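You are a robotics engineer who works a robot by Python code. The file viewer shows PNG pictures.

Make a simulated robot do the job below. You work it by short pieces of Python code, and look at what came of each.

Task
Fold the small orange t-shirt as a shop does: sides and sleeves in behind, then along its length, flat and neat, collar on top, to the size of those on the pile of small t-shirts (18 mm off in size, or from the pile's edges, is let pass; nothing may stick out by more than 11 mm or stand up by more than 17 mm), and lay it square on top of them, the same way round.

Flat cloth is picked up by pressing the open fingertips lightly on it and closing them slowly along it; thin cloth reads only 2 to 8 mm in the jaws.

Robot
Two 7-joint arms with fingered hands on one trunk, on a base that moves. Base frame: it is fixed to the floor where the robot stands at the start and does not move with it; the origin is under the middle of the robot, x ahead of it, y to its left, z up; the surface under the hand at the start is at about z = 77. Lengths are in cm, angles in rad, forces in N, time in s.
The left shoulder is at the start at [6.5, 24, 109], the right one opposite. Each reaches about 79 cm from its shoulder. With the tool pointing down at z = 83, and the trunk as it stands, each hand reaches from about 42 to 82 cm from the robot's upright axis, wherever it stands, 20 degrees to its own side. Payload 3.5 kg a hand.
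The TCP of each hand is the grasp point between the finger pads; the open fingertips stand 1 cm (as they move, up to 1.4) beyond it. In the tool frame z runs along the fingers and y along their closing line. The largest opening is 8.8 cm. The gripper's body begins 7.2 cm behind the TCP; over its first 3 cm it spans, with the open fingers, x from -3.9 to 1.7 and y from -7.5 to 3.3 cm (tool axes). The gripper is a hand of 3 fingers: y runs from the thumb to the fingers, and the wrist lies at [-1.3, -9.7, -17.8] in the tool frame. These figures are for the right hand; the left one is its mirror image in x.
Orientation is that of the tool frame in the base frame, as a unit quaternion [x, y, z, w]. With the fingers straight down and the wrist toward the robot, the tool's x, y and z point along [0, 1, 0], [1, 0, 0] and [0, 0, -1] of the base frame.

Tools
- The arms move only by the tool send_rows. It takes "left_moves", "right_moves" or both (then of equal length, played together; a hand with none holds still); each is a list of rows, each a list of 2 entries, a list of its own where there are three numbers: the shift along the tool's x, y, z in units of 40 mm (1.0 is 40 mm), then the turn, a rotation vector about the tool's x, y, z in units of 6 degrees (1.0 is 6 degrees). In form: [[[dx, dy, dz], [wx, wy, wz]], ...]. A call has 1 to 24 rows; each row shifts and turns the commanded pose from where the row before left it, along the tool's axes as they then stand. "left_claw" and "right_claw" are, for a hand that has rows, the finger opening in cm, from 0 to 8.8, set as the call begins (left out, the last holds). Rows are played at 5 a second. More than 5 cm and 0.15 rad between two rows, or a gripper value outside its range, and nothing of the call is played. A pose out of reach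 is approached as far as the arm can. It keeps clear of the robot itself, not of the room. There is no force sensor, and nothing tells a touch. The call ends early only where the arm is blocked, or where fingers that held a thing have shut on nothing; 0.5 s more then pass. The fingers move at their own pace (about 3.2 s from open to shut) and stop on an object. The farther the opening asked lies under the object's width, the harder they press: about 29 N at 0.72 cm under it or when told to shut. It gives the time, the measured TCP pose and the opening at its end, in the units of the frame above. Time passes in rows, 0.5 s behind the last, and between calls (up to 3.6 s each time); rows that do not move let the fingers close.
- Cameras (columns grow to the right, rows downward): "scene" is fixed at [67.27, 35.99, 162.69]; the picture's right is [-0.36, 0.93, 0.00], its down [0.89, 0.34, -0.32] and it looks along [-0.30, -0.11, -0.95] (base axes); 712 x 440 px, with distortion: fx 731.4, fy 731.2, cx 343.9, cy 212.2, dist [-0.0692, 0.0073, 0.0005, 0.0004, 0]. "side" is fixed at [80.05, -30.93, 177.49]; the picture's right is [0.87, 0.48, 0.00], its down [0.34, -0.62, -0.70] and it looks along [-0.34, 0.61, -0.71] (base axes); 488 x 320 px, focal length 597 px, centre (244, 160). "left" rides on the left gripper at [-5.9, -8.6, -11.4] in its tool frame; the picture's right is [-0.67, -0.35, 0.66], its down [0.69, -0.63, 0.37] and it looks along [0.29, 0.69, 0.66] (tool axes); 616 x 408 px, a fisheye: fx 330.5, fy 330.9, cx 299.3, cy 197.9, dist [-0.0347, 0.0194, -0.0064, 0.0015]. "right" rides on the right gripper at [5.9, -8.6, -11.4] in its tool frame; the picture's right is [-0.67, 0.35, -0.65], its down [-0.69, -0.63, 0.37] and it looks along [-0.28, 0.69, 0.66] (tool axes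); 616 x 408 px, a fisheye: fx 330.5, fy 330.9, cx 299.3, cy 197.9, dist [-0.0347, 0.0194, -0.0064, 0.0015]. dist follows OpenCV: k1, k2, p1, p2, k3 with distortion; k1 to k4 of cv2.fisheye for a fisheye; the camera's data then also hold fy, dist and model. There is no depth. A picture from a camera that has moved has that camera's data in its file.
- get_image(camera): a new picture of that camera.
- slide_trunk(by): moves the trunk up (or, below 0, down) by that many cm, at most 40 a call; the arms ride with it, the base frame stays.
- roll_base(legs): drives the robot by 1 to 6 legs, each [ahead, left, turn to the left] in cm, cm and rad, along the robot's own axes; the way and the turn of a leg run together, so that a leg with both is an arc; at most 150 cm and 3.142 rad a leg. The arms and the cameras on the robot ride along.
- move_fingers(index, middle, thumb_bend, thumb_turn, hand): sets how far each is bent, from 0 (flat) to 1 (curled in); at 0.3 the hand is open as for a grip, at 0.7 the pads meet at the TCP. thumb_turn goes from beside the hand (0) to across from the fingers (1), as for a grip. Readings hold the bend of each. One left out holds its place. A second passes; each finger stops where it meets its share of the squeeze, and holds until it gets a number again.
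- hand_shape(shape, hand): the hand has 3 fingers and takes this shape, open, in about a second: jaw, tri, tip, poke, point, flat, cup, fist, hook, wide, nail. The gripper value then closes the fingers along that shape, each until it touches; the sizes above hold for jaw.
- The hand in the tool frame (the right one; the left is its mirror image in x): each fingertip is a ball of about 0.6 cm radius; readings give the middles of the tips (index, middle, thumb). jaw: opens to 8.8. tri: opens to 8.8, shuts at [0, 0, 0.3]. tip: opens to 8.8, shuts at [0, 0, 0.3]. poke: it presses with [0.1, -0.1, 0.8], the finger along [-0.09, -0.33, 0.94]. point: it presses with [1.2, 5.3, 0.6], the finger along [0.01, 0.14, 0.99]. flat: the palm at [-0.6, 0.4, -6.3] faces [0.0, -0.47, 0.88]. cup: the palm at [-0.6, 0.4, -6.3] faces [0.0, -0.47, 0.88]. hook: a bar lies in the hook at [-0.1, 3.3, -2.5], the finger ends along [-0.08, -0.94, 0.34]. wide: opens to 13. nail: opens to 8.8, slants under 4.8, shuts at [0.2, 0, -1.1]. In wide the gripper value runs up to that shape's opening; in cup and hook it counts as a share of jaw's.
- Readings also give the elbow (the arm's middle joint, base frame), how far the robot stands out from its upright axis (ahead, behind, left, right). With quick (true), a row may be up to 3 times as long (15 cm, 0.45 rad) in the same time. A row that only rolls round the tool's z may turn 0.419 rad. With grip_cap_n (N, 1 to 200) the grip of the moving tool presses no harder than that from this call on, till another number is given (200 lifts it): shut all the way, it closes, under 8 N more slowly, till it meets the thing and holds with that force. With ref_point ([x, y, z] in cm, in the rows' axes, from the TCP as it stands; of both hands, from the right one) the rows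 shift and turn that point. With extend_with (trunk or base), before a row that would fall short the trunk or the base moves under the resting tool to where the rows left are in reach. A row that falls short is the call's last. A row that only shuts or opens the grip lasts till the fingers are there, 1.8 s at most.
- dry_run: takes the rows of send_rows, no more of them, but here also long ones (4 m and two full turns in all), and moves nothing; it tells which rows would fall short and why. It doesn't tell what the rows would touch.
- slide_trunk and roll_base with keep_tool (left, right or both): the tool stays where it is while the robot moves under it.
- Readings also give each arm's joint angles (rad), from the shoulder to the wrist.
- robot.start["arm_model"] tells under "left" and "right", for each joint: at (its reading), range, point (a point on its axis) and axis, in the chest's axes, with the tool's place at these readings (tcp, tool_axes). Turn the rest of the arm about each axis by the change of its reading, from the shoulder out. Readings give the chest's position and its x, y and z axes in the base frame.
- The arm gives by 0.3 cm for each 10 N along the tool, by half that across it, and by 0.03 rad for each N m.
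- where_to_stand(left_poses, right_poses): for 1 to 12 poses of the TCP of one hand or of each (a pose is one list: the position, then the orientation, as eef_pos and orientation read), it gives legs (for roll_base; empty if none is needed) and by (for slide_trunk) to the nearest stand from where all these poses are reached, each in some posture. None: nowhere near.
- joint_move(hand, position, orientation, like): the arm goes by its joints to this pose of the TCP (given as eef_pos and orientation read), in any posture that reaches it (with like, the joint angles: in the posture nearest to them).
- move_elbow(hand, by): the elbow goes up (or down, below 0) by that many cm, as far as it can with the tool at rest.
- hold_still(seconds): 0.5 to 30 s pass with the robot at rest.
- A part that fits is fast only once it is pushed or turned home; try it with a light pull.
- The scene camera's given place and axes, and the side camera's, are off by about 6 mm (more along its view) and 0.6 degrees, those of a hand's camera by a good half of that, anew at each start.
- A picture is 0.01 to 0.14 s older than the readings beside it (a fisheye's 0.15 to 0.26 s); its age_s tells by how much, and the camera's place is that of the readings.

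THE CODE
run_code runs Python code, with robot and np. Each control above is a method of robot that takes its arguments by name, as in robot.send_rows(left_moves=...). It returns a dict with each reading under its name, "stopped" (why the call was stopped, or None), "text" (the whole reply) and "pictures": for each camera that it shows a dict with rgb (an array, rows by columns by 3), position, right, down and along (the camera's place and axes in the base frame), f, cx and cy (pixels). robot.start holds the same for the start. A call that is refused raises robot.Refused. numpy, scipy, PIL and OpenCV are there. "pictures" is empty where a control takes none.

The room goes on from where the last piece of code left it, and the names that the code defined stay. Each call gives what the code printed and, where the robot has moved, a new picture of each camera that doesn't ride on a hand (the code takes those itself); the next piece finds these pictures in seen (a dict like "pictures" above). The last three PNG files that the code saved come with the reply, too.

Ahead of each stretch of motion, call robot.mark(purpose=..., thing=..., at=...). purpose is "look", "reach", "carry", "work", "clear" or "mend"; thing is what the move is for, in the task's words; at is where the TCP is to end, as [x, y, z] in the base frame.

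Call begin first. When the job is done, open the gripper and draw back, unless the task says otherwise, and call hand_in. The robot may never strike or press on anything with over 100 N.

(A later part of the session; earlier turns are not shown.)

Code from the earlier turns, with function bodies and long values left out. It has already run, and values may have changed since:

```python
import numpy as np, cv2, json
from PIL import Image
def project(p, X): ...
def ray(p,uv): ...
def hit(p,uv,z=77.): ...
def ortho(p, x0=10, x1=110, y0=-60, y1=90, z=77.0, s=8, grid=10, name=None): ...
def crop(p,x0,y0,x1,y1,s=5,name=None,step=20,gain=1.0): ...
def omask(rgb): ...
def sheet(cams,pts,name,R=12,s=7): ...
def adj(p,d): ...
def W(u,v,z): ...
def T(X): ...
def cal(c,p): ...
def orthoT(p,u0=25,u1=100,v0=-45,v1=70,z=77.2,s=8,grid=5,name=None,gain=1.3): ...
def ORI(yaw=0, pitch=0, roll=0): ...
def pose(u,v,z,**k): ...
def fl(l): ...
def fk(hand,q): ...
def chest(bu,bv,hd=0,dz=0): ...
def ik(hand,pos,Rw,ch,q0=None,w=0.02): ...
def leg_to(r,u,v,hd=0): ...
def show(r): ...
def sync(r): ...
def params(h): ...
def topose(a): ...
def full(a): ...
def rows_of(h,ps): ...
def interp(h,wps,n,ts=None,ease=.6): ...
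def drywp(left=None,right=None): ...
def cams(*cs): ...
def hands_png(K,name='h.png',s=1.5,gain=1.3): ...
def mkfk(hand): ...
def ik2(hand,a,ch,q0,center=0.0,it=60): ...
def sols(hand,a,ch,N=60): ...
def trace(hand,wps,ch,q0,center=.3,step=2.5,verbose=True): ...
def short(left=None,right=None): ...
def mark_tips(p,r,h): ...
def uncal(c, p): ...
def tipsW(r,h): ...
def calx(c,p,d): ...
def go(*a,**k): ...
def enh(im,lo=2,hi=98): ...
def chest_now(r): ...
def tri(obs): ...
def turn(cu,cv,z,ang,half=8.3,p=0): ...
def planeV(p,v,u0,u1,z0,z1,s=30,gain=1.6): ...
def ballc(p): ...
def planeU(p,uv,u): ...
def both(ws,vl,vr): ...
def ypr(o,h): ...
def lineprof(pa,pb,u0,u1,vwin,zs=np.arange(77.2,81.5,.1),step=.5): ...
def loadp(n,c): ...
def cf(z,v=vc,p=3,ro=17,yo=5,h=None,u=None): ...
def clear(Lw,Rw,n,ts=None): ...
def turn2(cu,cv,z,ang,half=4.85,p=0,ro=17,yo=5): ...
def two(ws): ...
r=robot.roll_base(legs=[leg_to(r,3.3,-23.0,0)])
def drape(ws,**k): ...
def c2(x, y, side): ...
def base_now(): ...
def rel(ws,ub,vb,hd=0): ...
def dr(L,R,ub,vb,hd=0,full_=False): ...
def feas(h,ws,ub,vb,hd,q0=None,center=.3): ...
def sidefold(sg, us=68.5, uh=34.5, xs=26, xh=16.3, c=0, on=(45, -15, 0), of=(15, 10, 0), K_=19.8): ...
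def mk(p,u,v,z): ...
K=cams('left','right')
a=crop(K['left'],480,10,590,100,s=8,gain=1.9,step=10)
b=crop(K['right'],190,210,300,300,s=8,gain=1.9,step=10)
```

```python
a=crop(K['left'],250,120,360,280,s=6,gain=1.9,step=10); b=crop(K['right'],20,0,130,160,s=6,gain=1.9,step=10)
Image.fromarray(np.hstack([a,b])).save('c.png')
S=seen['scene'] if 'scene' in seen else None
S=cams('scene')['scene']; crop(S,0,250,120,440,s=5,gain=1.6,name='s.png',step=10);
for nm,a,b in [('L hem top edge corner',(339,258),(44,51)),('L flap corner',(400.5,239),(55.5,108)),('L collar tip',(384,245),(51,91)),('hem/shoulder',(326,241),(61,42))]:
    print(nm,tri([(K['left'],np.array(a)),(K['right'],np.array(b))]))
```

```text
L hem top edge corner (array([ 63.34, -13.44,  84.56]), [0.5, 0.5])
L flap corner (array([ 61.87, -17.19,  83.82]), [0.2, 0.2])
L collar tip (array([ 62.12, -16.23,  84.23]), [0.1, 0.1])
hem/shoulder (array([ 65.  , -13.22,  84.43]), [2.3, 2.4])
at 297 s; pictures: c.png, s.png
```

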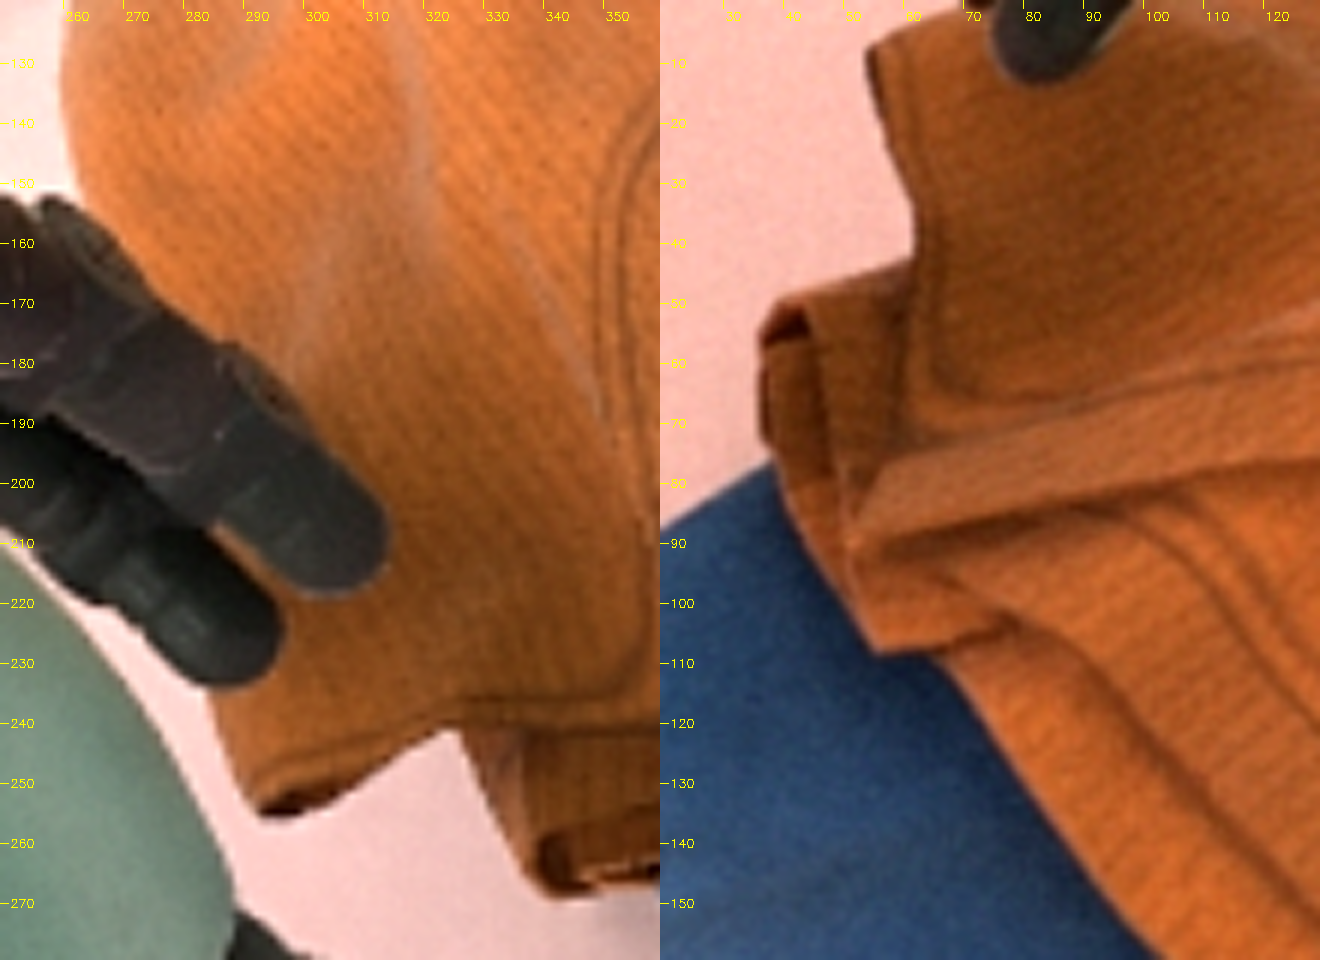

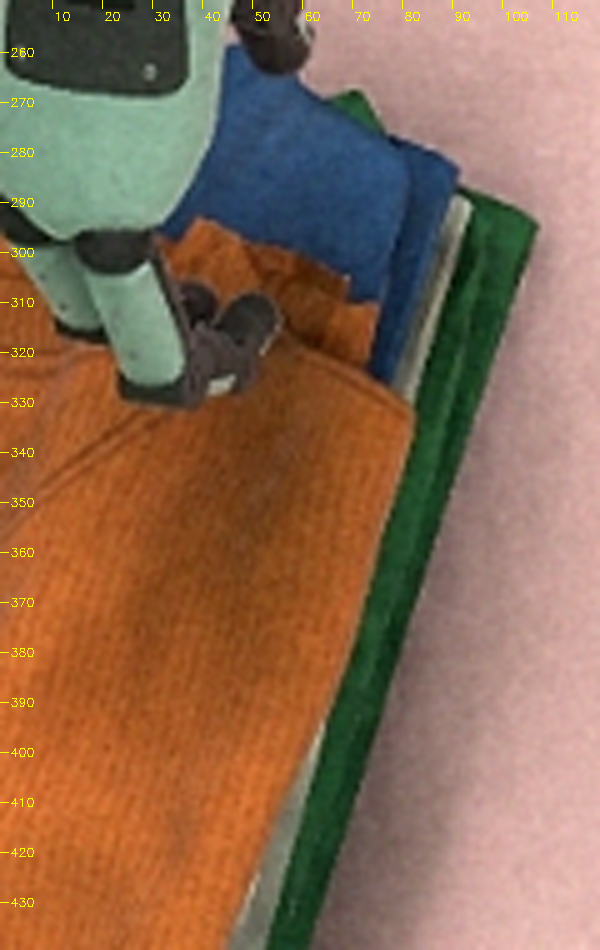

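```python
print('corner',tri([(K['left'],np.array((292.5,254.5))),(K['right'],np.array((53.8,8))),(S,np.array((82,331.5)))]))
print('corner LS',tri([(K['left'],np.array((292.5,254.5))),(S,np.array((82,331.5)))]))
print('hem out',tri([(K['left'],np.array((338,265))),(K['right'],np.array((36,54))),(S,np.array((75,310.5)))]))
for p in[(82,331.5),(76,360),(69,385),(61,402),(50,427)]: print(p,[np.round(T(hit(S,np.array(p),z))[0],1).tolist() for z in(83,84)])
for p in[(81,285),(77,305),(91,284),(93,291),(107,295),(80,385)]: print('pile',p,[np.round(T(hit(S,np.array(p),z))[0],1).tolist() for z in(78,80,82.5)])
for yaw in(-90,-70):
  for p in(40,50):
    print(yaw,p,short([(64,-9,91,yaw*.5,p*.4,0),(68.5,-6.5,86,yaw,p,0),(68.5,-11.8,84.2,yaw,p,0),(71,-10,92,yaw,p,0),(77,-8,104,-45,35,0),(81,-8,121,-20,40,0)]))
print(short(None,[(63,-25,90,20,0,0),(65,-14.7,84.3,30,0,0),(58,-14,98,35,0,0),(42,-12,120,45,5,0)]))
```

```text
corner (array([ 65.34, -10.98,  85.51]), [1.3, 0.5, 1.0])
corner LS (array([ 65.33, -10.96,  85.55]), [1.4, 0.9])
hem out (array([ 63.07, -12.92,  84.11]), [3.4, 1.5, 1.7])
(82, 331.5) [[65.0, -11.9, 83.0], [65.1, -11.5, 84.0]]
(76, 360) [[68.2, -11.8, 83.0], [68.2, -11.4, 84.0]]
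(69, 385) [[70.9, -11.9, 83.0], [71.0, -11.5, 84.0]]
(61, 402) [[72.8, -12.3, 83.0], [72.8, -11.9, 84.0]]
(50, 427) [[75.6, -12.9, 83.0], [75.5, -12.5, 84.0]]
pile (81, 285) [[58.9, -15.3, 78.0], [59.3, -14.5, 80.0], [59.7, -13.5, 82.5]]
pile (77, 305) [[61.4, -15.2, 78.0], [61.7, -14.4, 80.0], [62.1, -13.4, 82.5]]
pile (91, 284) [[58.7, -14.1, 78.0], [59.0, -13.3, 80.0], [59.5, -12.4, 82.5]]
pile (93, 291) [[59.5, -13.6, 78.0], [59.8, -12.9, 80.0], [60.2, -11.9, 82.5]]
pile (107, 295) [[59.7, -11.8, 78.0], [60.0, -11.1, 80.0], [60.4, -10.2, 82.5]]
pile (80, 385) [[70.5, -12.5, 78.0], [70.6, -11.8, 80.0], [70.7, -10.9, 82.5]]
-90 40 every row is in reach
-90 50 every row is in reach
-70 40 every row is in reach
-70 50 every row is in reach
right hand would fall short: row 2, 3, 4 (row 2: the arm would meet the other arm; short by 3.5 cm and 0.052 rad; another posture
at 297 s; pictures: scene, side
```

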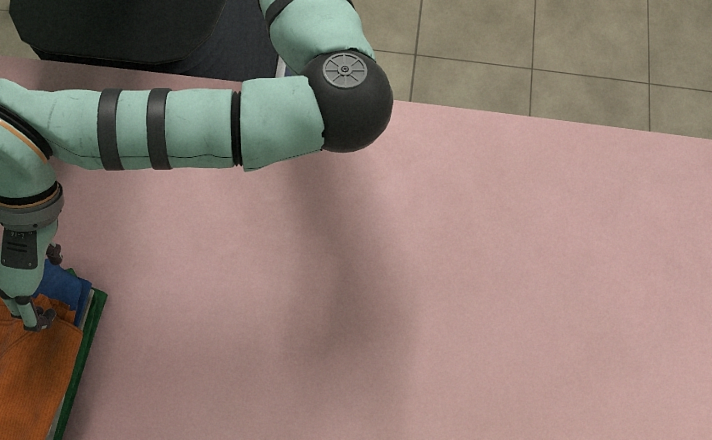

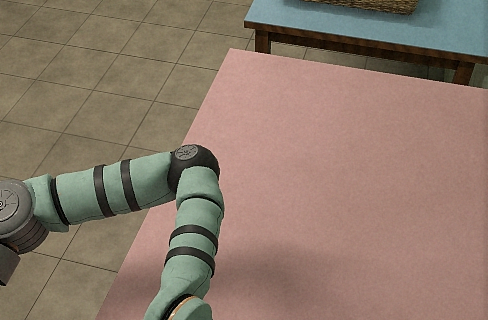

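```python
u0,v0,_=base_now()
L=[(64,-9,91,-45,20,0),(67,-7,87,-80,48,0),(67,-12.6,85.7,-80,48,0),(70,-10,93,-80,48,0),(79,-8,104,-50,40,0),(79,-8,104,-50,40,0),(79,-8,112,-30,40,0),(78,-9,120,-20,42,0)]
R=[(61,-31,90,0,0,0),(61,-30,90,5,0,0),(61,-30,90,5,0,0),(62,-26,91,15,0,0),(64,-17,89,25,0,0),(64.5,-14.7,84.3,25,0,0),(56,-13,102,35,0,0),(41,-11,120,45,10,0)]
print('SH1 pick',short(L,R))
# lay, base-relative
for lat0,lat1 in[(-5,19),(-3,21),(-8,16)]:
  for un in(35,33):
    L=[(74,lat0,120,-20,42,0),(75,lat1,99,-20,30,0),(75,lat0,99,-20,30,0),(76,lat1,79,-20,35,0)]
    R=[(37,lat0,120,45,10,0),(36,lat1,99,45,-5,0),(36,lat0,99,45,-10,0),(un,lat1,78.6,45,-20,0)]
    print('SH1 lay',lat0,lat1,un,dr(L,R,0,0))
# SH2, base-relative, base at u=-2
for l0,l1 in[(0,-23),(5,-18)]:
    R=[(70.5,-24,78.3,15,10,0),(70.5,-12,105,15,25,0),(70.5,l0,131,15,45,0),(70.5,l1,111,15,30,0),(70.5,l0+6,111,15,30,0),(70.5,-10,94,15,20,0),(70.5,6,78.5,15,10,0)]
    L=[(36.5,-14,78.3,-45,-15,0),(36.5,-8,96,-45,-10,0),(36.5,l0,121,-45,10,0),(36.5,l1,101,-45,-5,0),(36.5,l0+6,101,-45,-5,0),(36.5,-10,84.5,-45,-15,0),(36.5,-3.5,78.5,-45,-15,0)]
    print('SH2',l0,dr(L,R,0,0))
```

```text
SH1 pick every row is in reach
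SH1 lay -5 19 35 right hand would fall short: row 2, 3, 4 (row 2: the arm would meet the robot's body; short by 25.1 cm and 0.209 rad; another posture of the arm reaches the last pose; wi
SH1 lay -5 19 33 right hand would fall short: row 2, 3, 4 (row 2: the arm would meet the robot's body; short by 25.1 cm and 0.209 rad; another posture of the arm reaches the last pose; wi
SH1 lay -3 21 35 right hand would fall short: row 2, 3, 4 (row 2: the arm would meet the robot's body; short by 26.4 cm and 0.227 rad; another posture of the arm reaches the last pose; wi
SH1 lay -3 21 33 right hand would fall short: row 2, 3, 4 (row 2: the arm would meet the robot's body; short by 26.4 cm and 0.227 rad; another posture of the arm reaches the last pose; wi
SH1 lay -8 16 35 right hand would fall short: row 2, 3, 4 (row 2: the arm would meet the robot's body; short by 23.4 cm and 0.192 rad; another posture of the arm reaches the last pose; wi
SH1 lay -8 16 33 right hand would fall short: row 2, 3, 4 (row 2: the arm would meet the robot's body; short by 23.4 cm and 0.192 rad; another posture of the arm reaches the last pose; wi
SH2 0 left hand would fall short: row 3, 4, 5, 6 (row 3: the arm would meet the robot's body; short by 23.7 cm and 0.314 rad; another posture of the arm reaches the last pose; 
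SH2 5 left hand would fall short: row 3, 4, 5, 6 (row 3: the arm would meet the robot's body; short by 25.8 cm and 0.314 rad; another posture of the arm reaches the last pose;
at 297 s; pictures: scene, side
```

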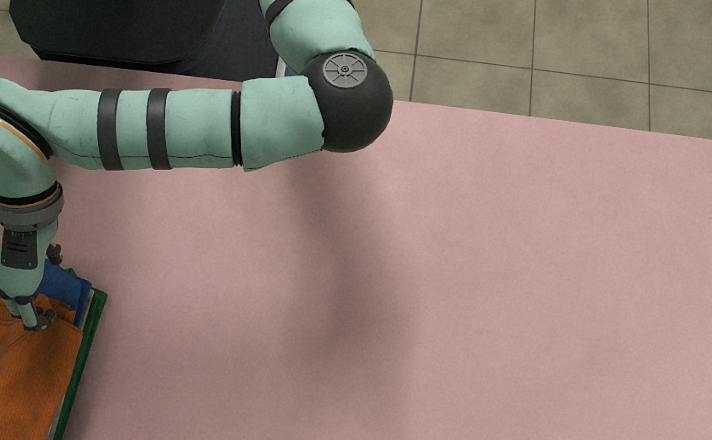

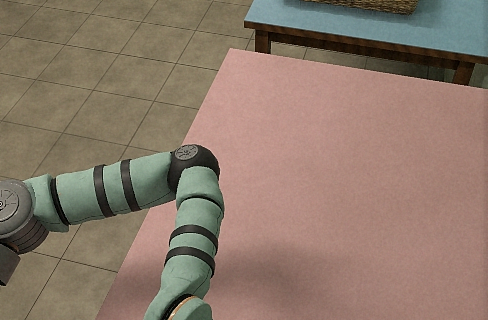

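```python
import re
def ok(t): return t.startswith('every row')
for un in (35,38,42):
  for yaw,pt,pl in[(45,10,-15),(75,25,0),(90,30,5)]:
    out=[]
    for lat0,lat1 in[(-12,10),(-8,14),(-3,19)]:
        L=[(72,12,100,-20,20,0),(74,lat0+8,120,-20,42,0),(75,lat1+4,99,-20,30,0),(75,lat0+8,99,-20,30,0),(76,lat1,79,-20,35,0)]
        R=[(48,-10,110,yaw*.7,pt*.5,0),(un+3,lat0,120,yaw,pt,0),(un+1,lat1,99,yaw,(pt+pl)/2,0),(un+1,lat0,99,yaw,(pt+pl)/2,0),(un,lat1,78.6,yaw,pl,0)]
        t=dr(L,R,0,0); out.append('ok' if ok(t) else re.sub(r'would fall short|the arm|; another.*','',t)[:75])
    print(un,yaw,out)
```

```text
35 45 ['right hand : row 2, 3, 4 (row 2: joint 7 at its end (1 is at the shoulder);', "right hand : row 3, 4, 5 (row 3:  would meet the robot's body; short by 21.", "right hand : row 3, 4, 5 (row 3:  would meet the robot's body; short by 25."]
35 75 ['right hand : row 1, 2, 3, 4, 5 (row 1: joint 7 at its end (1 is at the shou', 'right hand : row 1, 2, 3, 4 (row 1: joint 7 at its end (1 is at the shoulde', 'right hand : row 1, 2, 3, 4 (row 1: joint 7 at its end (1 is at the shoulde']
35 90 ['right hand : row 1, 2, 3, 4, 5 (row 1: joint 7 at its end (1 is at the shou', 'right hand : row 1, 2, 3, 4, 5 (row 1: joint 7 at its end (1 is at the shou', 'right hand : row 1, 2, 3, 4, 5 (row 1: joint 7 at its end (1 is at the shou']
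38 45 ['right hand : row 2, 3, 4 (row 2: joint 7 at its end (1 is at the shoulder);', 'right hand : row 2, 3, 4 (row 2: joint 7 at its end (1 is at the shoulder);', "right hand : row 3, 4, 5 (row 3:  would meet the robot's body; short by 22."]
38 75 ['right hand : row 1, 2, 3, 4, 5 (row 1: joint 7 at its end (1 is at the shou', 'right hand : row 1, 2, 3, 4, 5 (row 1: joint 7 at its end (1 is at the shou', 'right hand : row 1, 2, 3, 4 (row 1: joint 7 at its end (1 is at the shoulde']
38 90 ['right hand : row 1, 2, 3, 4, 5 (row 1: joint 7 at its end (1 is at the shou', 'right hand : row 1, 2, 3, 4, 5 (row 1: joint 7 at its end (1 is at the shou', 'right hand : row 1, 2, 3, 4, 5 (row 1: joint 7 at its end (1 is at the shou']
42 45 ['right hand : row 2, 3 (row 2: joint 7 at its end (1 is at the shoulder); sh', 'right hand : row 2 (row 2: joint 7 at its end (1 is at the shoulder); short', 'ok']
42 75 ['right hand : row 1, 2, 3, 4, 5 (row 1: joint 7 at its end (1 is at the shou', 'right hand : row 1, 2, 3, 4, 5 (row 1: joint 7 at its end (1 is at the shou', 'right hand : row 1, 2, 3, 4, 5 (row 1: joint 7 at its end (1 is at the shou']
42 90 ['right hand : row 1, 2, 3, 4, 5 (row 1: joint 7 at its end (1 is at the shou', 'right hand : row 1, 2, 3, 4, 5 (row 1: joint 7 at its end (1 is at the shou', 'right hand : row 1, 2, 3, 4, 5 (row 1: joint 7 at its end (1 is at the shou']
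at 297 s; pictures: scene, side
```

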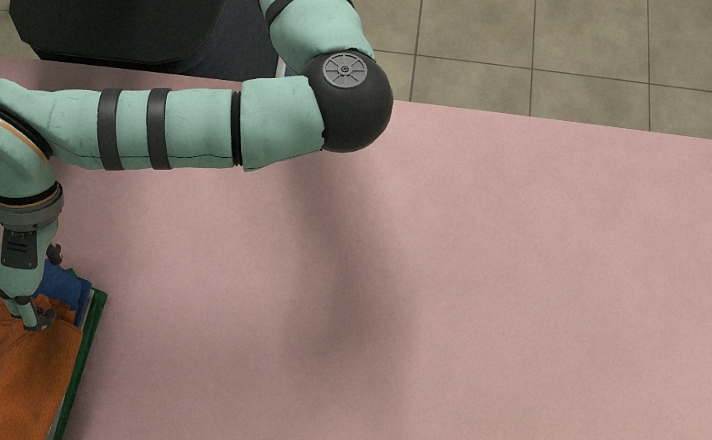

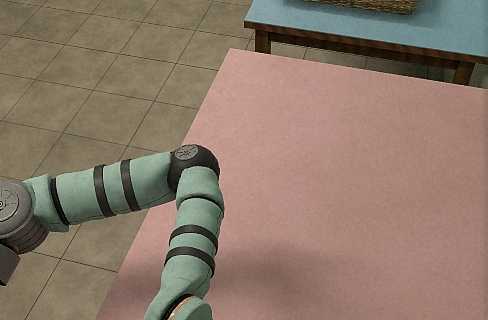

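```python
def sh(t): return 'ok' if ok(t) else re.sub(r'would fall short|the arm|; another[^|]*','',t)[:200]
Lp=[(58,-2,98,0,0,0)]
print('i',[sh(short(None,[(64,-38,91,y*.5,p*.4,0),(68.5,-40,87,y,p,0),(68.5,-34,85.3,y,p,0)])) for y,p in[(80,48),(60,45),(80,35)]])
print('iii',[sh(short(Lp*3,[(60,-20,93,y*.5,p*.4,0),(62,-11,88,y,p,0),(66.5,-12.3,85.7,y,p,0)])) for y,p in[(-20,45),(-40,45),(-40,35)]])
# F5 / F6 crosswise, base-relative: strip centre at rel 52
for nm,y in[('collar right',-90),('collar left',90)]:
  s=-np.sign(y)   # carrying direction: +1 = to the left
  for cu in(52,56):
    for far in('left','right'):
      path=[(-s*16,88),(-s*16,78.4),(s*5,99),(-s*16,99),(s*5,79),(s*5,100)]
      F=[(cu+7.3,v,z,y,0,0) for v,z in path]; N=[(cu-7.3,v,z,y,0,0) for v,z in path]
      L,R=(F,N) if far=='left' else (N,F)
      pre=lambda sg:[(cu+(5 if (sg>0)==(far=='left') else -5),-s*16+sg*9,92,y*.45,0,0)]
      print(nm,cu,far,sh(dr(pre(1)+L,pre(-1)+R,0,0)))
```

```text
i ['ok', 'ok', 'right hand : row 2, 3 (row 2: joint 7 at its end (1 is at the shoulder); short by 5.8 cm and 0.698 rad']
iii ["right hand : row 2, 3 (row 2:  would meet the robot's body; short by 3.5 cm and 0.157 rad", "right hand : row 2, 3 (row 2:  would meet the robot's body; short by 6.1 cm and 0.349 rad; no clear posture", "right hand : row 2, 3 (row 2:  would meet the robot's body; short by 5.3 cm and 0.244 rad; no clear posture"]
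collar right 52 left ok
collar right 52 right left hand : row 7 (row 7:  would meet the other arm; short by 3.1 cm and 0.0 rad| right hand : row 4, 5, 6, 7 (row 4:  would meet the robot's body; short by 7.2 cm and 0.0 rad; no clear posture reache
collar right 56 left left hand : row 5 (row 5:  is stretched; short by 3.8 cm and 0.0 rad
collar right 56 right left hand : row 5, 7 (row 5:  would meet the other arm; short by 15.2 cm and 0.0 rad| right hand : row 4, 5, 6, 7 (row 4:  would meet the robot's body; short by 11.0 cm and 0.0 rad; no clear posture r
collar left 52 left left hand : row 4, 5, 6, 7 (row 4: joint 5, 7 at its end (1 is at the shoulder); short by 17.1 cm and 0.0 rad; no clear posture reaches the last pose from | right hand : row 2, 3, 4, 5, 6, 7 (row 2: j
collar left 52 right left hand : row 2, 3, 4, 5, 6, 7 (row 2: joint 1, 3, 7 at its end (1 is at the shoulder); short by 2.3 cm and 0.192 rad; the last pose is in reach with th | right hand : row 2, 3, 4, 5, 6, 7 (row 2: j
collar left 56 left left hand : row 4, 5, 6, 7 (row 4:  would meet the other arm; short by 21.4 cm and 0.0 rad; no clear posture reaches the last pose from here; it do | right hand : row 2, 3, 4, 5, 6, 7 (row 2: joint 7 
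collar left 56 right left hand : row 2, 3, 4, 5, 6, 7 (row 2:  would meet the other arm; short by 2.5 cm and 0.209 rad; the last pose is in reach with the trunk moved b | right hand : row 2, 3, 4, 5, 6, 7 (row 2: joint 7
at 297 s; pictures: scene, side
```

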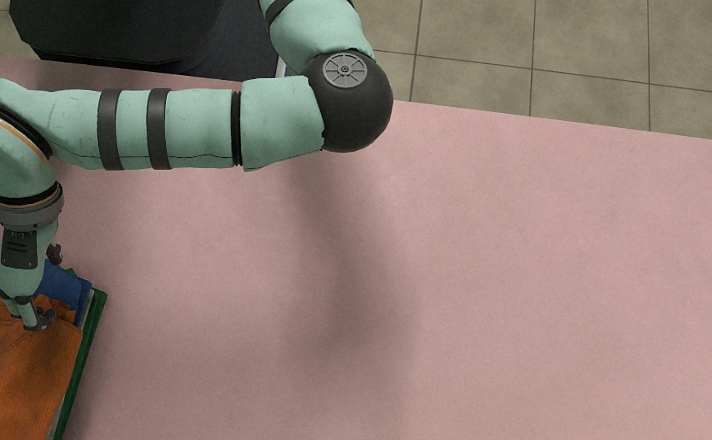

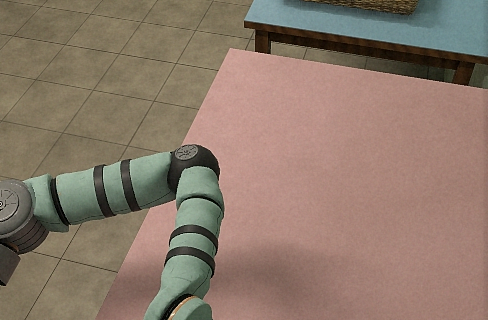

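```python
a=crop(K['left'],470,0,580,110,s=7,gain=1.9,step=10); b=crop(K['right'],230,170,340,280,s=7,gain=1.9,step=10)
Image.fromarray(np.hstack([a,b])).save('c.png')
for nm,a,b in [('corner',(521.5,9),(309,254)),('roll out top',(552,41),(272.5,283)),('roll out low',(556,48),(264,288)),('roll in',(543,66),(244,275)),('neck pt',(509,96),(199,229))]:
    print(nm,tri([(K['left'],np.array(a)),(K['right'],np.array(b))]))
for p in[(310,253),(312,240),(300,250),(287,246),(270,238),(255,235),(335,180)]: print(p,[np.round(T(hit(K['right'],np.array(p),z))[0],1).tolist() for z in(83.5,84.5,85.5)])
```

```text
corner (array([ 67.42, -35.85,  84.21]), [0.0, 0.0])
roll out top (array([ 63.94, -34.59,  83.59]), [0.0, 0.0])
roll out low (array([ 63.4 , -34.31,  83.39]), [0.7, 0.7])
roll in (array([ 63.98, -33.15,  82.12]), [1.7, 1.8])
neck pt (array([ 63.36, -28.55,  83.82]), [2.3, 2.4])
(310, 253) [[68.2, -36.3, 83.5], [67.3, -35.7, 84.5], [66.4, -35.1, 85.5]]
(312, 240) [[69.3, -36.0, 83.5], [68.3, -35.4, 84.5], [67.4, -34.8, 85.5]]
(300, 250) [[67.7, -35.4, 83.5], [66.9, -34.9, 84.5], [66.0, -34.3, 85.5]]
(287, 246) [[67.1, -34.3, 83.5], [66.3, -33.8, 84.5], [65.5, -33.3, 85.5]]
(270, 238) [[66.6, -32.9, 83.5], [65.9, -32.5, 84.5], [65.1, -32.1, 85.5]]
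(255, 235) [[65.9, -31.9, 83.5], [65.2, -31.5, 84.5], [64.5, -31.2, 85.5]]
(335, 180) [[76.6, -35.6, 83.5], [75.3, -35.1, 84.5], [73.9, -34.5, 85.5]]
at 297 s; pictures: c.png
```

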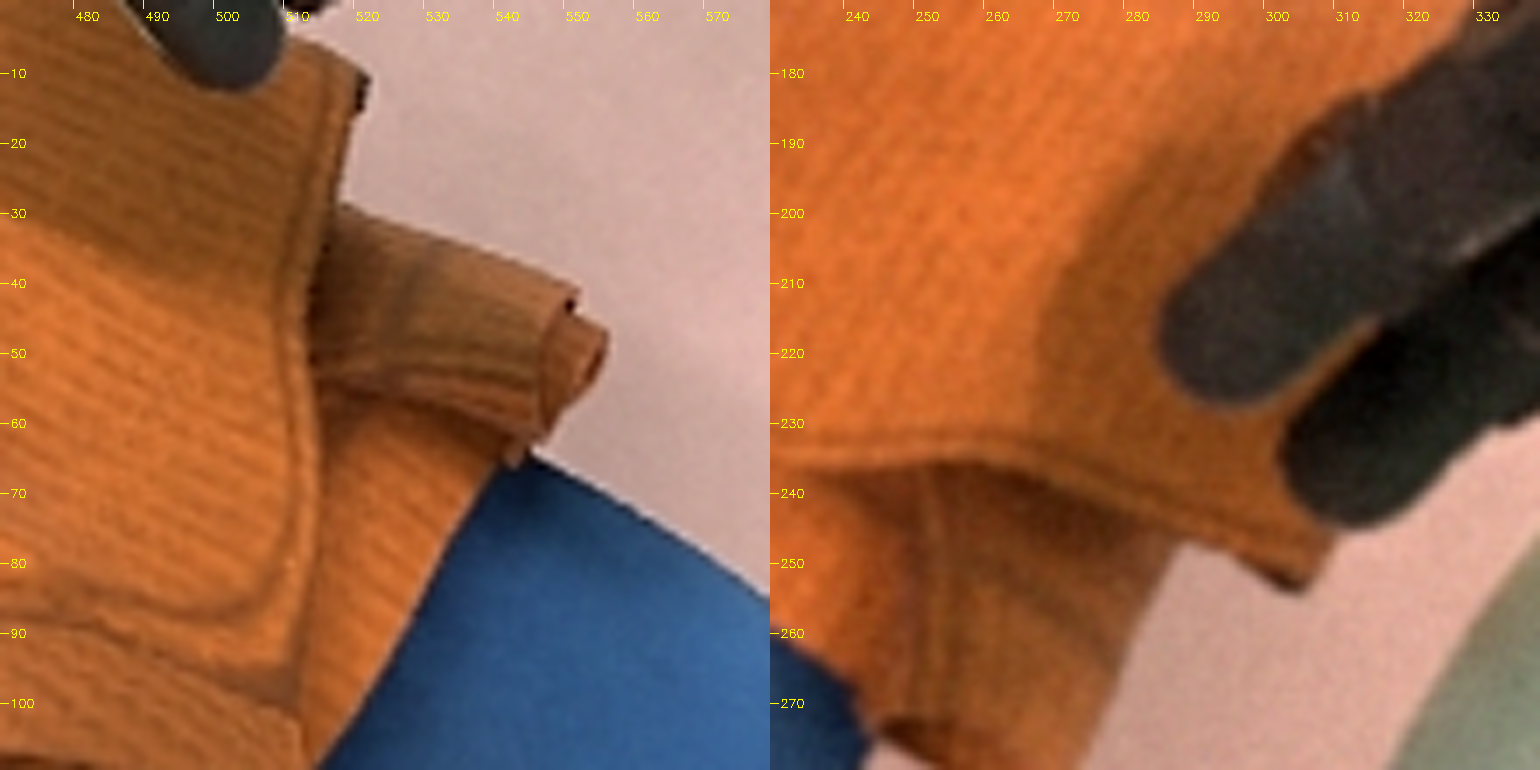

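```python
for hl,hr in[(17,-17),(22,-12),(12,-22)]:
  out=[]
  for u in(42,45,47,49,51,74,76,78,80):
    t=dr([(u,hl,86),(u,hl,78)],[(u,hr,86),(u,hr,78)],0,0); out.append((u,'L' if 'left hand' in t else '','R' if 'right hand' in t else ''))
  print(hl,hr,out)
# pick, open, turn to side by side
L=[(64,-9,91,-45,20,0),(67,-7,87,-80,48,0),(67,-12.6,85.7,-80,48,0),(70,-10,93,-80,48,0),(79,-8,104,-50,40,0),(79,-8,104,-50,40,0),(75,-2,113,-30,35,0),(66,2,122,-10,35,0)]
R=[(61,-31,90,0,0,0),(61,-30,90,5,0,0),(61,-30,90,5,0,0),(62,-26,91,15,0,0),(64,-17,89,25,0,0),(64.5,-14.7,84.3,25,0,0),(56,-24,106,20,10,0),(60,-41,122,10,35,0)]
print('SH1 pick',sh(short(L,R)))
ws=[(62,122,35),(80,119,45),(62,101,15),(43,82,-20),(42,78.8,-25)]
print('SH1 lay',sh(dr([(u,21.5,z,0,p,0) for u,z,p in ws],[(u,-21.5,z,0,p,0) for u,z,p in ws],0,0)))
for un in(44,47,50):
  for p in(20,35,45):
    ws=[(75,78.2,0),(55,98,0),(un+2,118,p*.7),(un,131,p),(un+20,111,20)]
    print('SH2',un,p,sh(dr([(u,17,z,0,p,0) for u,z,p in ws],[(u-(8 if z<80 else 0),-17,z-(8 if z>80 else 0),0,p*.8,0) for u,z,p in ws],0,0)))
```

```text
17 -17 [(42, 'L', 'R'), (45, 'L', 'R'), (47, '', ''), (49, '', ''), (51, '', ''), (74, '', ''), (76, '', ''), (78, '', ''), (80, '', '')]
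22 -12 [(42, 'L', 'R'), (45, 'L', ''), (47, '', ''), (49, '', ''), (51, '', ''), (74, '', ''), (76, '', ''), (78, '', ''), (80, '', '')]
12 -22 [(42, 'L', 'R'), (45, '', 'R'), (47, '', ''), (49, '', ''), (51, '', ''), (74, '', ''), (76, '', ''), (78, '', ''), (80, '', '')]
SH1 pick ok
SH1 lay ok
SH2 44 20 ok
SH2 44 35 ok
SH2 44 45 ok
SH2 47 20 ok
SH2 47 35 ok
SH2 47 45 ok
SH2 50 20 ok
SH2 50 35 ok
SH2 50 45 ok
at 297 s; pictures: scene, side
```

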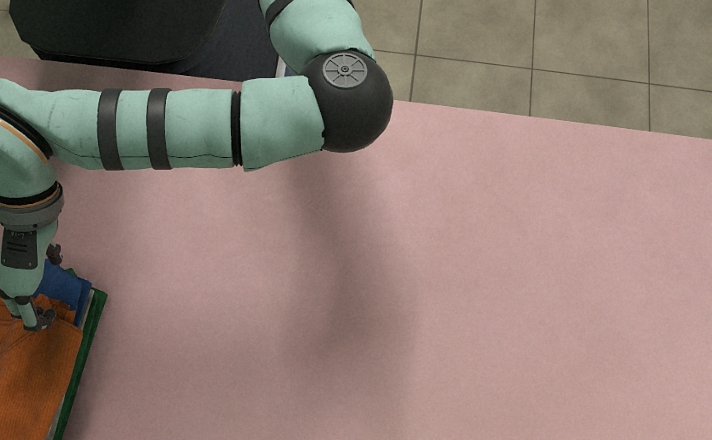

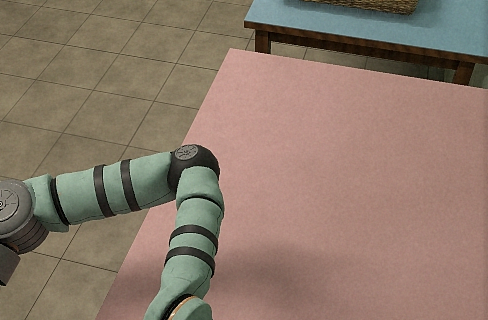

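```python
L=[(63.5,-9,91,-40,18,0),(66,-7.6,86.8,-76,45,0),(66.6,-10,85.8,-80,48,0),(67,-12.5,85.7,-80,48,0)]
print(short(L)); mk('reach',67,-12.5,85.7)
go(L,None,n=20,ease=.6)
K=cams('left','right','scene'); hands_png(K,gain=1.6)
```

```text
every row is in reach
t 301.1 stopped None
left [ 67.03 -12.44  85.6 ] ypr [-80.1  47.9  -0. ] open 4.48 bend [0.5, 0.49, 0.5, 1.0] 
    tips [[66.87, -14.61, 87.49], [68.28, -14.41, 87.57], [66.64, -10.71, 83.28]] 
    q [1.056, 0.73, -0.307, 1.36, 2.496, -1.258, -0.827] elb [37.8 15.7 84.1]
right [ 61.55 -31.66  89.43] ypr [-0.   0.1 -0.1] open 4.52 bend [0.5, 0.49, 0.5, 1.0] 
    tips [[64.37, -31.17, 89.11], [64.39, -32.49, 89.03], [58.65, -31.7, 89.22]] 
    q [2.185, 1.065, -1.602, 1.981, -2.34, 1.496, -2.08] elb [ 41.6 -59.6 112.4]
base [  3.6 -22.4] 0.4 chest z 100.25
  err left [ 0.03  0.06 -0.1 ]
at 301 s; pictures: scene, side, h.png
```

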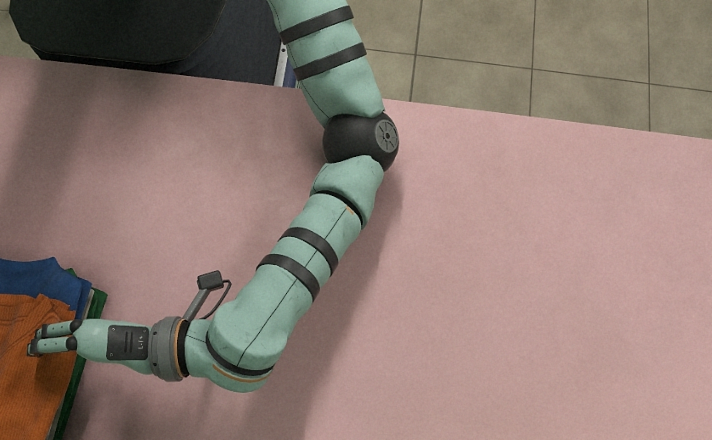

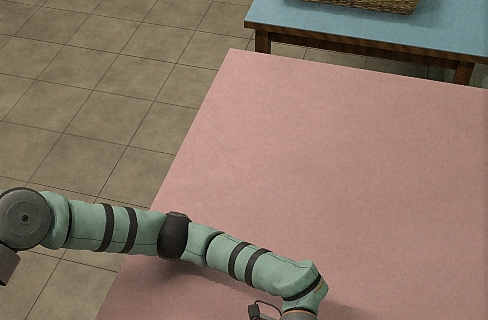

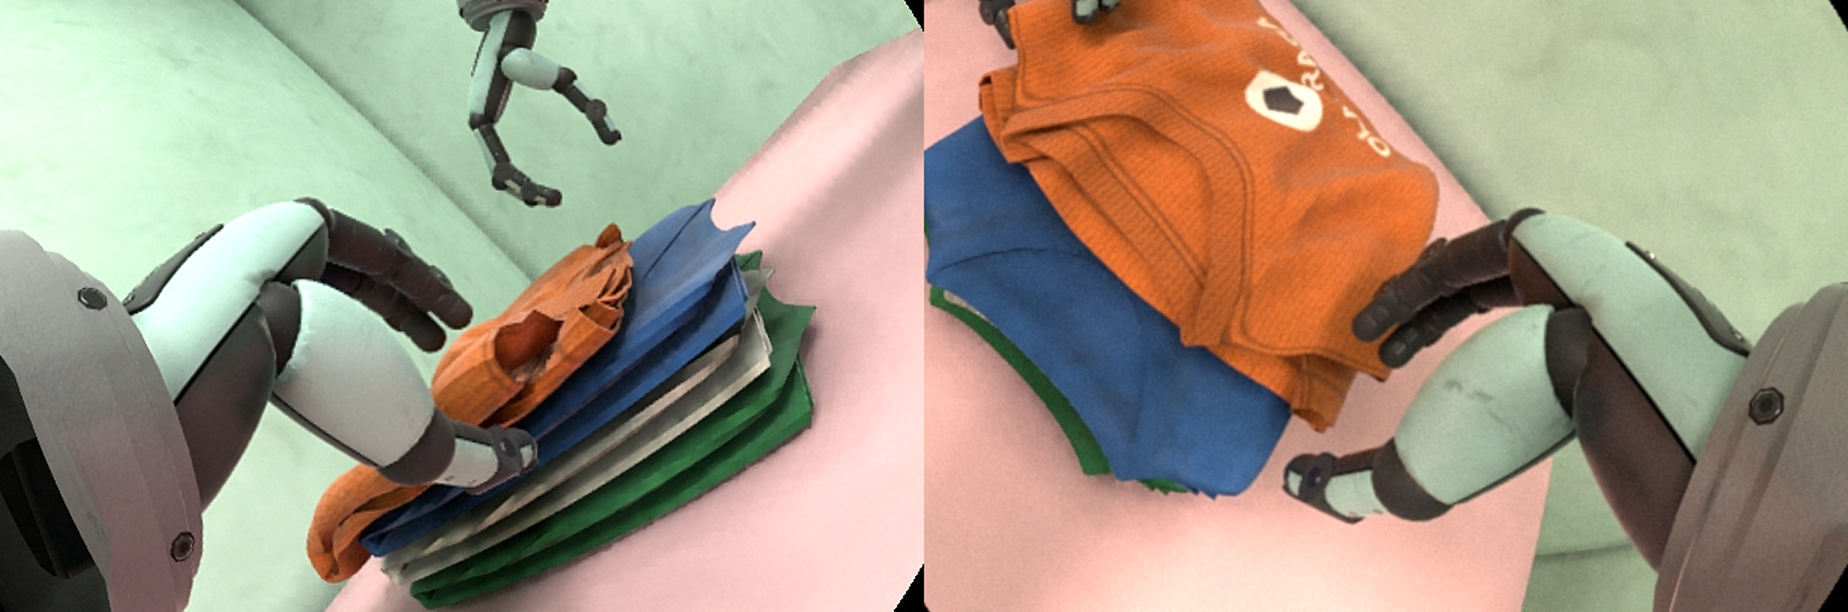

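```python
p=K['left']; im=crop(p,260,170,440,330,s=6,gain=1.5,step=10)
def dot(X,col,rad=.6):
    uv=project(p,W(*X)); d=np.linalg.norm(W(*X)-p['position']); c=(int((uv[0]-260+.5)*6),int((uv[1]-170+.5)*6)); cv2.circle(im,c,int(rad/d*330*6),col,1)
for s in np.linspace(0,1,4):
    dot(np.array([66.64,-10.71,83.28])*(1-s)+s*np.array([66.95,-12.2,84.9]),(255,255,0))
    dot(np.array([66.87,-14.61,87.49])*(1-s)+s*np.array([66.6,-13.1,85.85]),(0,255,255))
for X in[(65.3,-11,85.5),(63.07,-12.92,84.1),(67,-12.9,83.8),(67,-11,85.3)]: dot(X,(255,255,255),.1)
Image.fromarray(im).save('c.png')
```

```text
at 301 s; pictures: c.png
```

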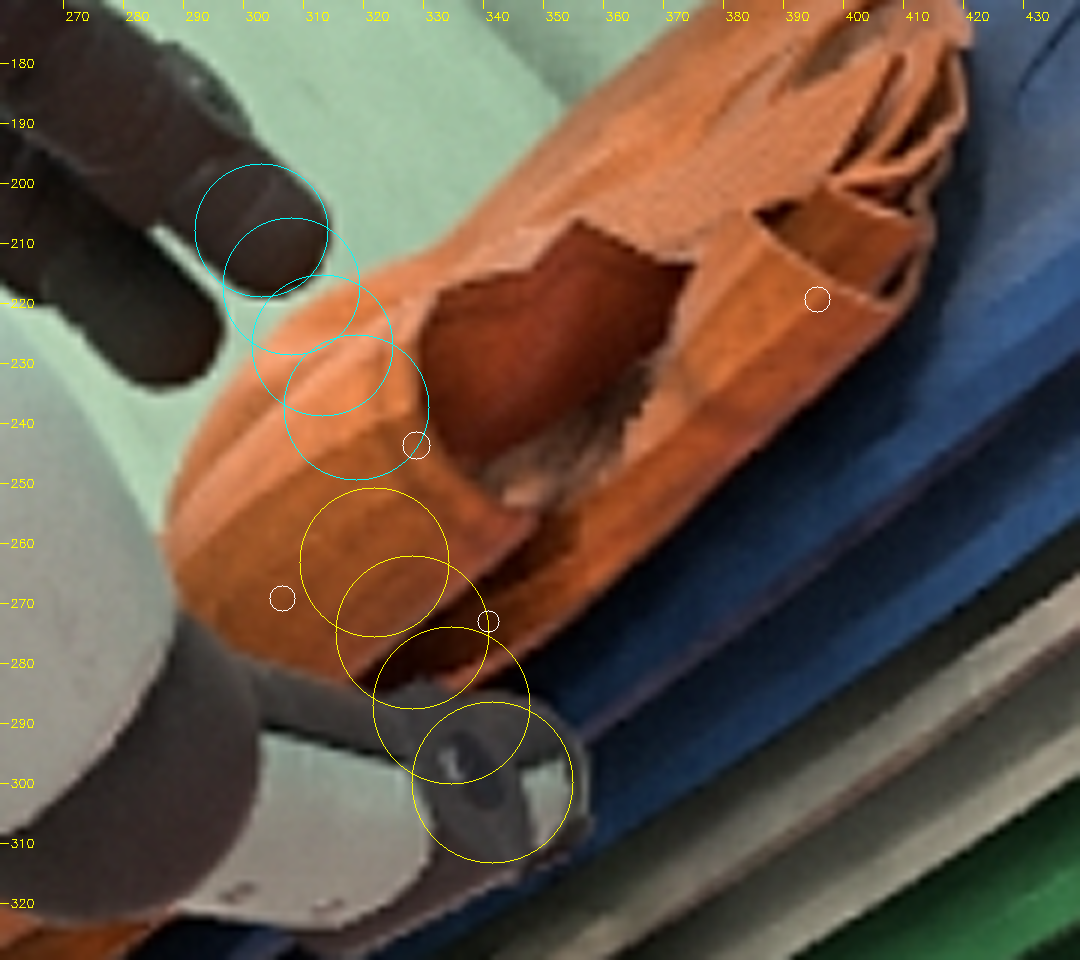

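```python
ch=chest_now(r)
trace('left',[params('left'),(67.5,-11.5,89,-78,45,0),(70,-10,94,-70,38,0),(79,-8,104,-45,30,0)],ch,r['left_joint angles'],center=0)
mk('work',67.8,-11.8,90)
go([(67,-12.7,85.8,-80,48,0)],None,n=7,ease=0,hold=4,left_claw=0)
go([(67.8,-11.8,90.5,-77,44,0)],None,n=6,ease=.7)
K=cams('left','right'); hands_png(K,gain=1.4)
```

```text
[ 67.  -12.5  85.7 -80.   48.    0. ] [ 1.06  0.73 -0.31  1.35  2.5  -1.26 -0.83] err 0.0 elb [38. 15. 84.] mg 0.36 5
   [ 67.5 -11.5  89.  -78.   45.    0. ] [ 1.11  0.8  -0.33  1.39  2.46 -1.23 -0.72] err 0.0 elb [39. 17. 86.] mg 0.4 5
   [ 70. -10.  94. -70.  38.   0.] [ 1.27  0.92 -0.41  1.4   2.33 -1.15 -0.5 ] err 0.0 elb [40. 18. 92.] mg 0.54 5
   [ 79.  -8. 104. -45.  30.   0.] [ 1.7   0.94 -0.67  1.13  1.95 -1.09 -0.03] err 0.0 elb [ 44.  15. 102.] mg 0.91 5
t 305.7 stopped None
left [ 66.99 -12.57  85.76] ypr [-80.1  47.9  -0. ] open 0.0 bend [0.69, 0.71, 0.69, 1.0] 
    tips [[66.64, -13.17, 85.75], [68.12, -12.72, 85.71], [66.86, -12.15, 84.85]] 
    q [1.058, 0.73, -0.307, 1.365, 2.492, -1.253, -0.822] elb [37.9 15.7 84.1]
right [ 61.54 -31.65  89.44] ypr [-0.   0.1 -0.1] open 4.52 bend [0.5, 0.49, 0.5, 1.0] 
    tips [[64.36, -31.16, 89.12], [64.38, -32.48, 89.04], [58.64, -31.69, 89.23]] 
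    q [2.185, 1.065, -1.602, 1.981, -2.34, 1.496, -2.08] elb [ 41.6 -59.6 112.4]
base [  3.6 -22.4] 0.4 chest z 100.25
  err left [-0.01  0.13 -0.04]
t 307.2 stopped None
left [ 67.84 -11.67  90.48] ypr [-76.9  44.4  -0.2] open 0.0 bend [0.69, 0.71, 0.69, 1.0] 
    tips [[67.52, -12.29, 90.43], [68.98, -11.76, 90.41], [67.68, -11.21, 89.6]] 
    q [1.145, 0.82, -0.332, 1.417, 2.429, -1.206, -0.667] elb [38.9 17.2 87.4]
right [ 61.54 -31.65  89.43] ypr [-0.   0.1 -0.1] open 4.52 bend [0.5, 0.49, 0.5, 1.0] 
    tips [[64.36, -31.16, 89.11], [64.38, -32.48, 89.03], [58.64, -31.69, 89.22]] 
    q [2.185, 1.065, -1.602, 1.981, -2.34, 1.496, -2.08] elb [ 41.6 -59.6 112.4]
base [  3.6 -22.4] 0.4 chest z 100.25
  err left [ 0.04  0.13 -0.02]
at 307 s; pictures: scene, side, h.png
```

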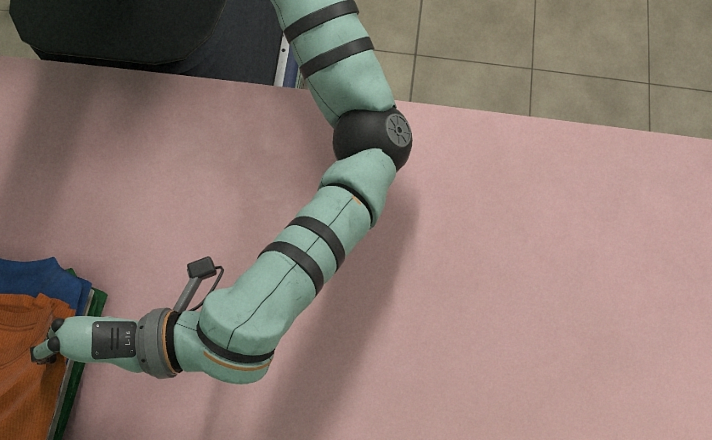

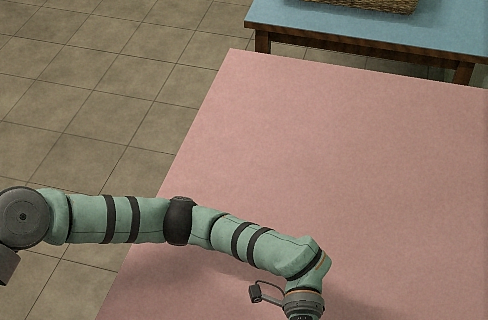

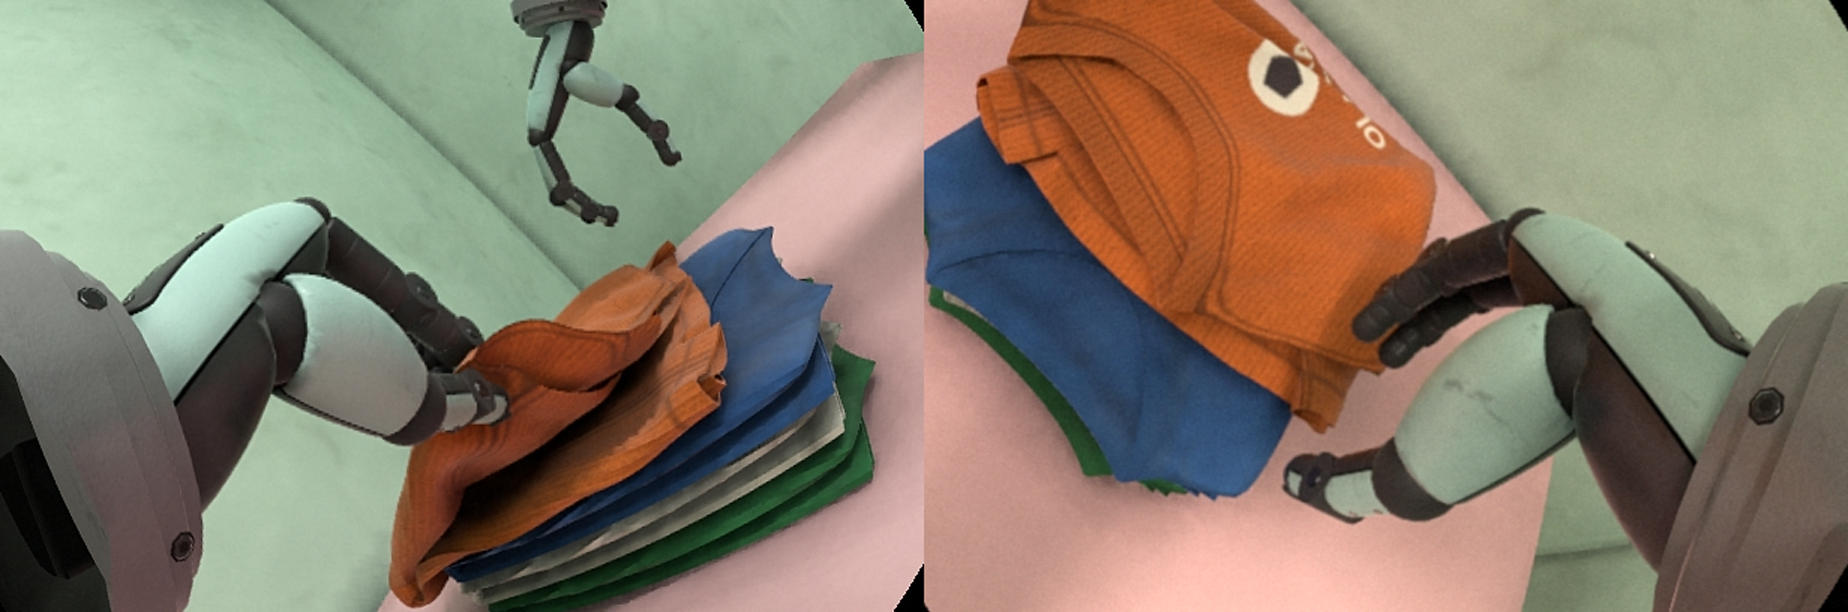

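```python
L=[(72,-10.5,96,-72,38,0),(80,-9,103,-55,32,0)]; R=[(60,-29,92,5,0,0),(60.5,-18,93,20,0,0)]
print(short(L,R)); mk('work',80,-9,103)
go(L,R,n=14,ease=.7)
K=cams('left','right'); hands_png(K,gain=1.5)
```

```text
every row is in reach
t 311.4 stopped None
left [ 80.03  -8.9  102.99] ypr [-55.   32.2  -0.1] open 0.0 bend [0.7, 0.71, 0.69, 1.0] 
    tips [[79.91, -9.55, 102.76], [81.11, -8.54, 102.85], [79.62, -8.39, 102.23]] 
    q [1.716, 0.82, -0.555, 0.911, 2.135, -1.232, -0.318] elb [ 45.   12.  101.2]
right [ 60.54 -17.94  93.02] ypr [20.   0.1  0.1] open 4.52 bend [0.5, 0.49, 0.5, 1.0] 
    tips [[63.03, -16.51, 92.71], [63.5, -17.75, 92.62], [57.83, -18.97, 92.8]] 
    q [2.253, 0.752, -1.501, 1.733, -2.189, 1.401, -2.304] elb [ 44.5 -50.4 113.4]
base [  3.6 -22.4] 0.4 chest z 100.25
  err left [ 0.03  0.1  -0.01]
  err right [0.04 0.06 0.02]
at 312 s; pictures: scene, side, h.png
```

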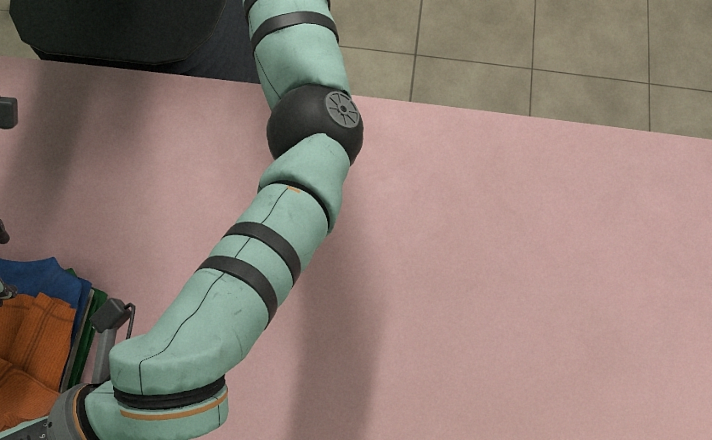

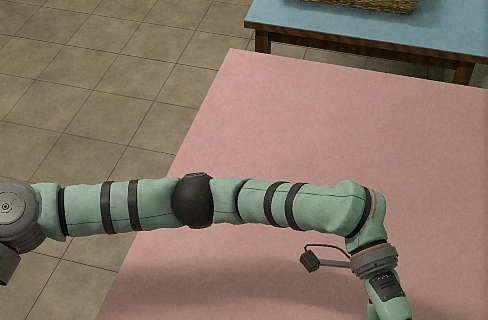

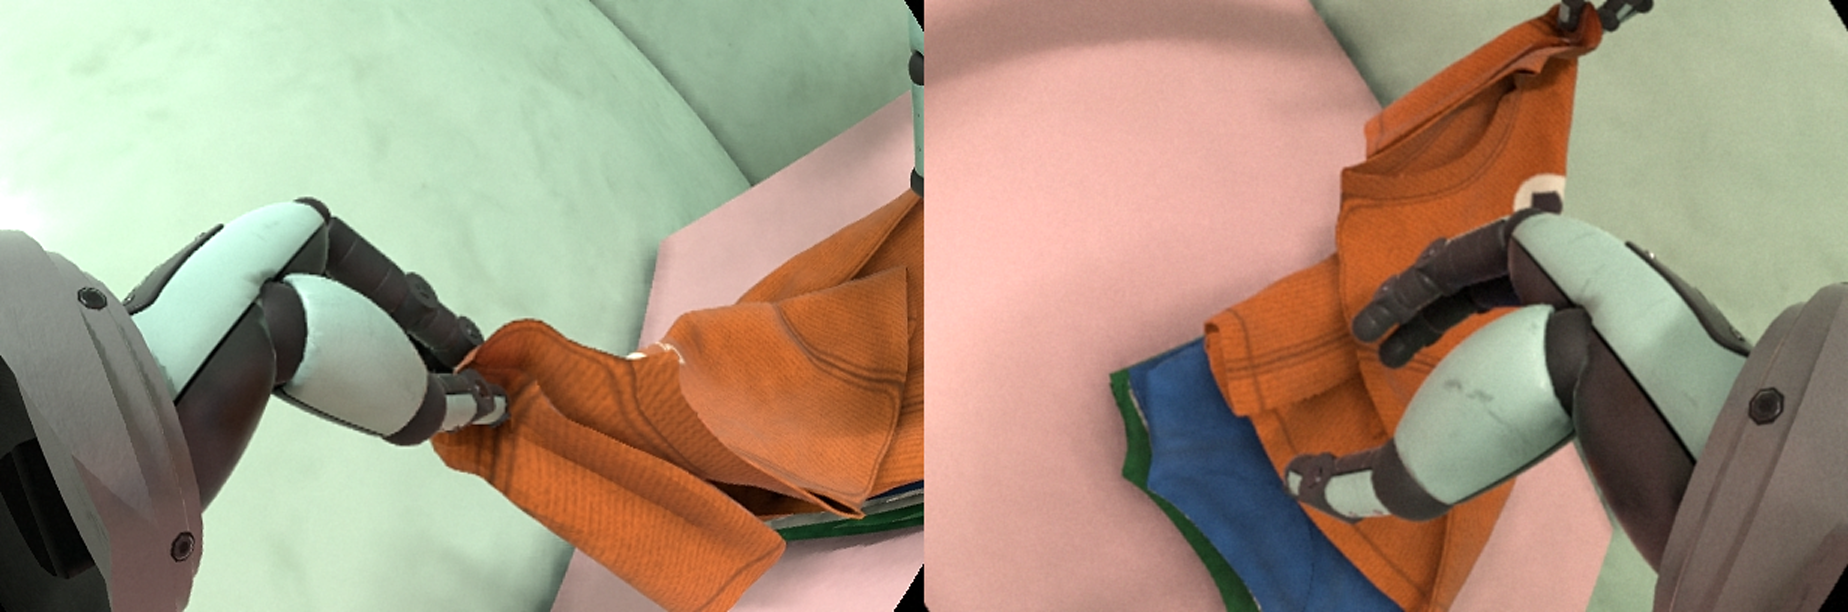

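```python
S=cams('scene')['scene']
a=orthoT(S,54,80,-28,-4,z=83.8,s=26,grid=2,gain=1.7); b=orthoT(K['right'],54,80,-28,-4,z=83.8,s=26,grid=2,gain=1.7)
Image.fromarray(np.hstack([a,b])).save('o.png')
```

```text
at 312 s; pictures: o.png
```

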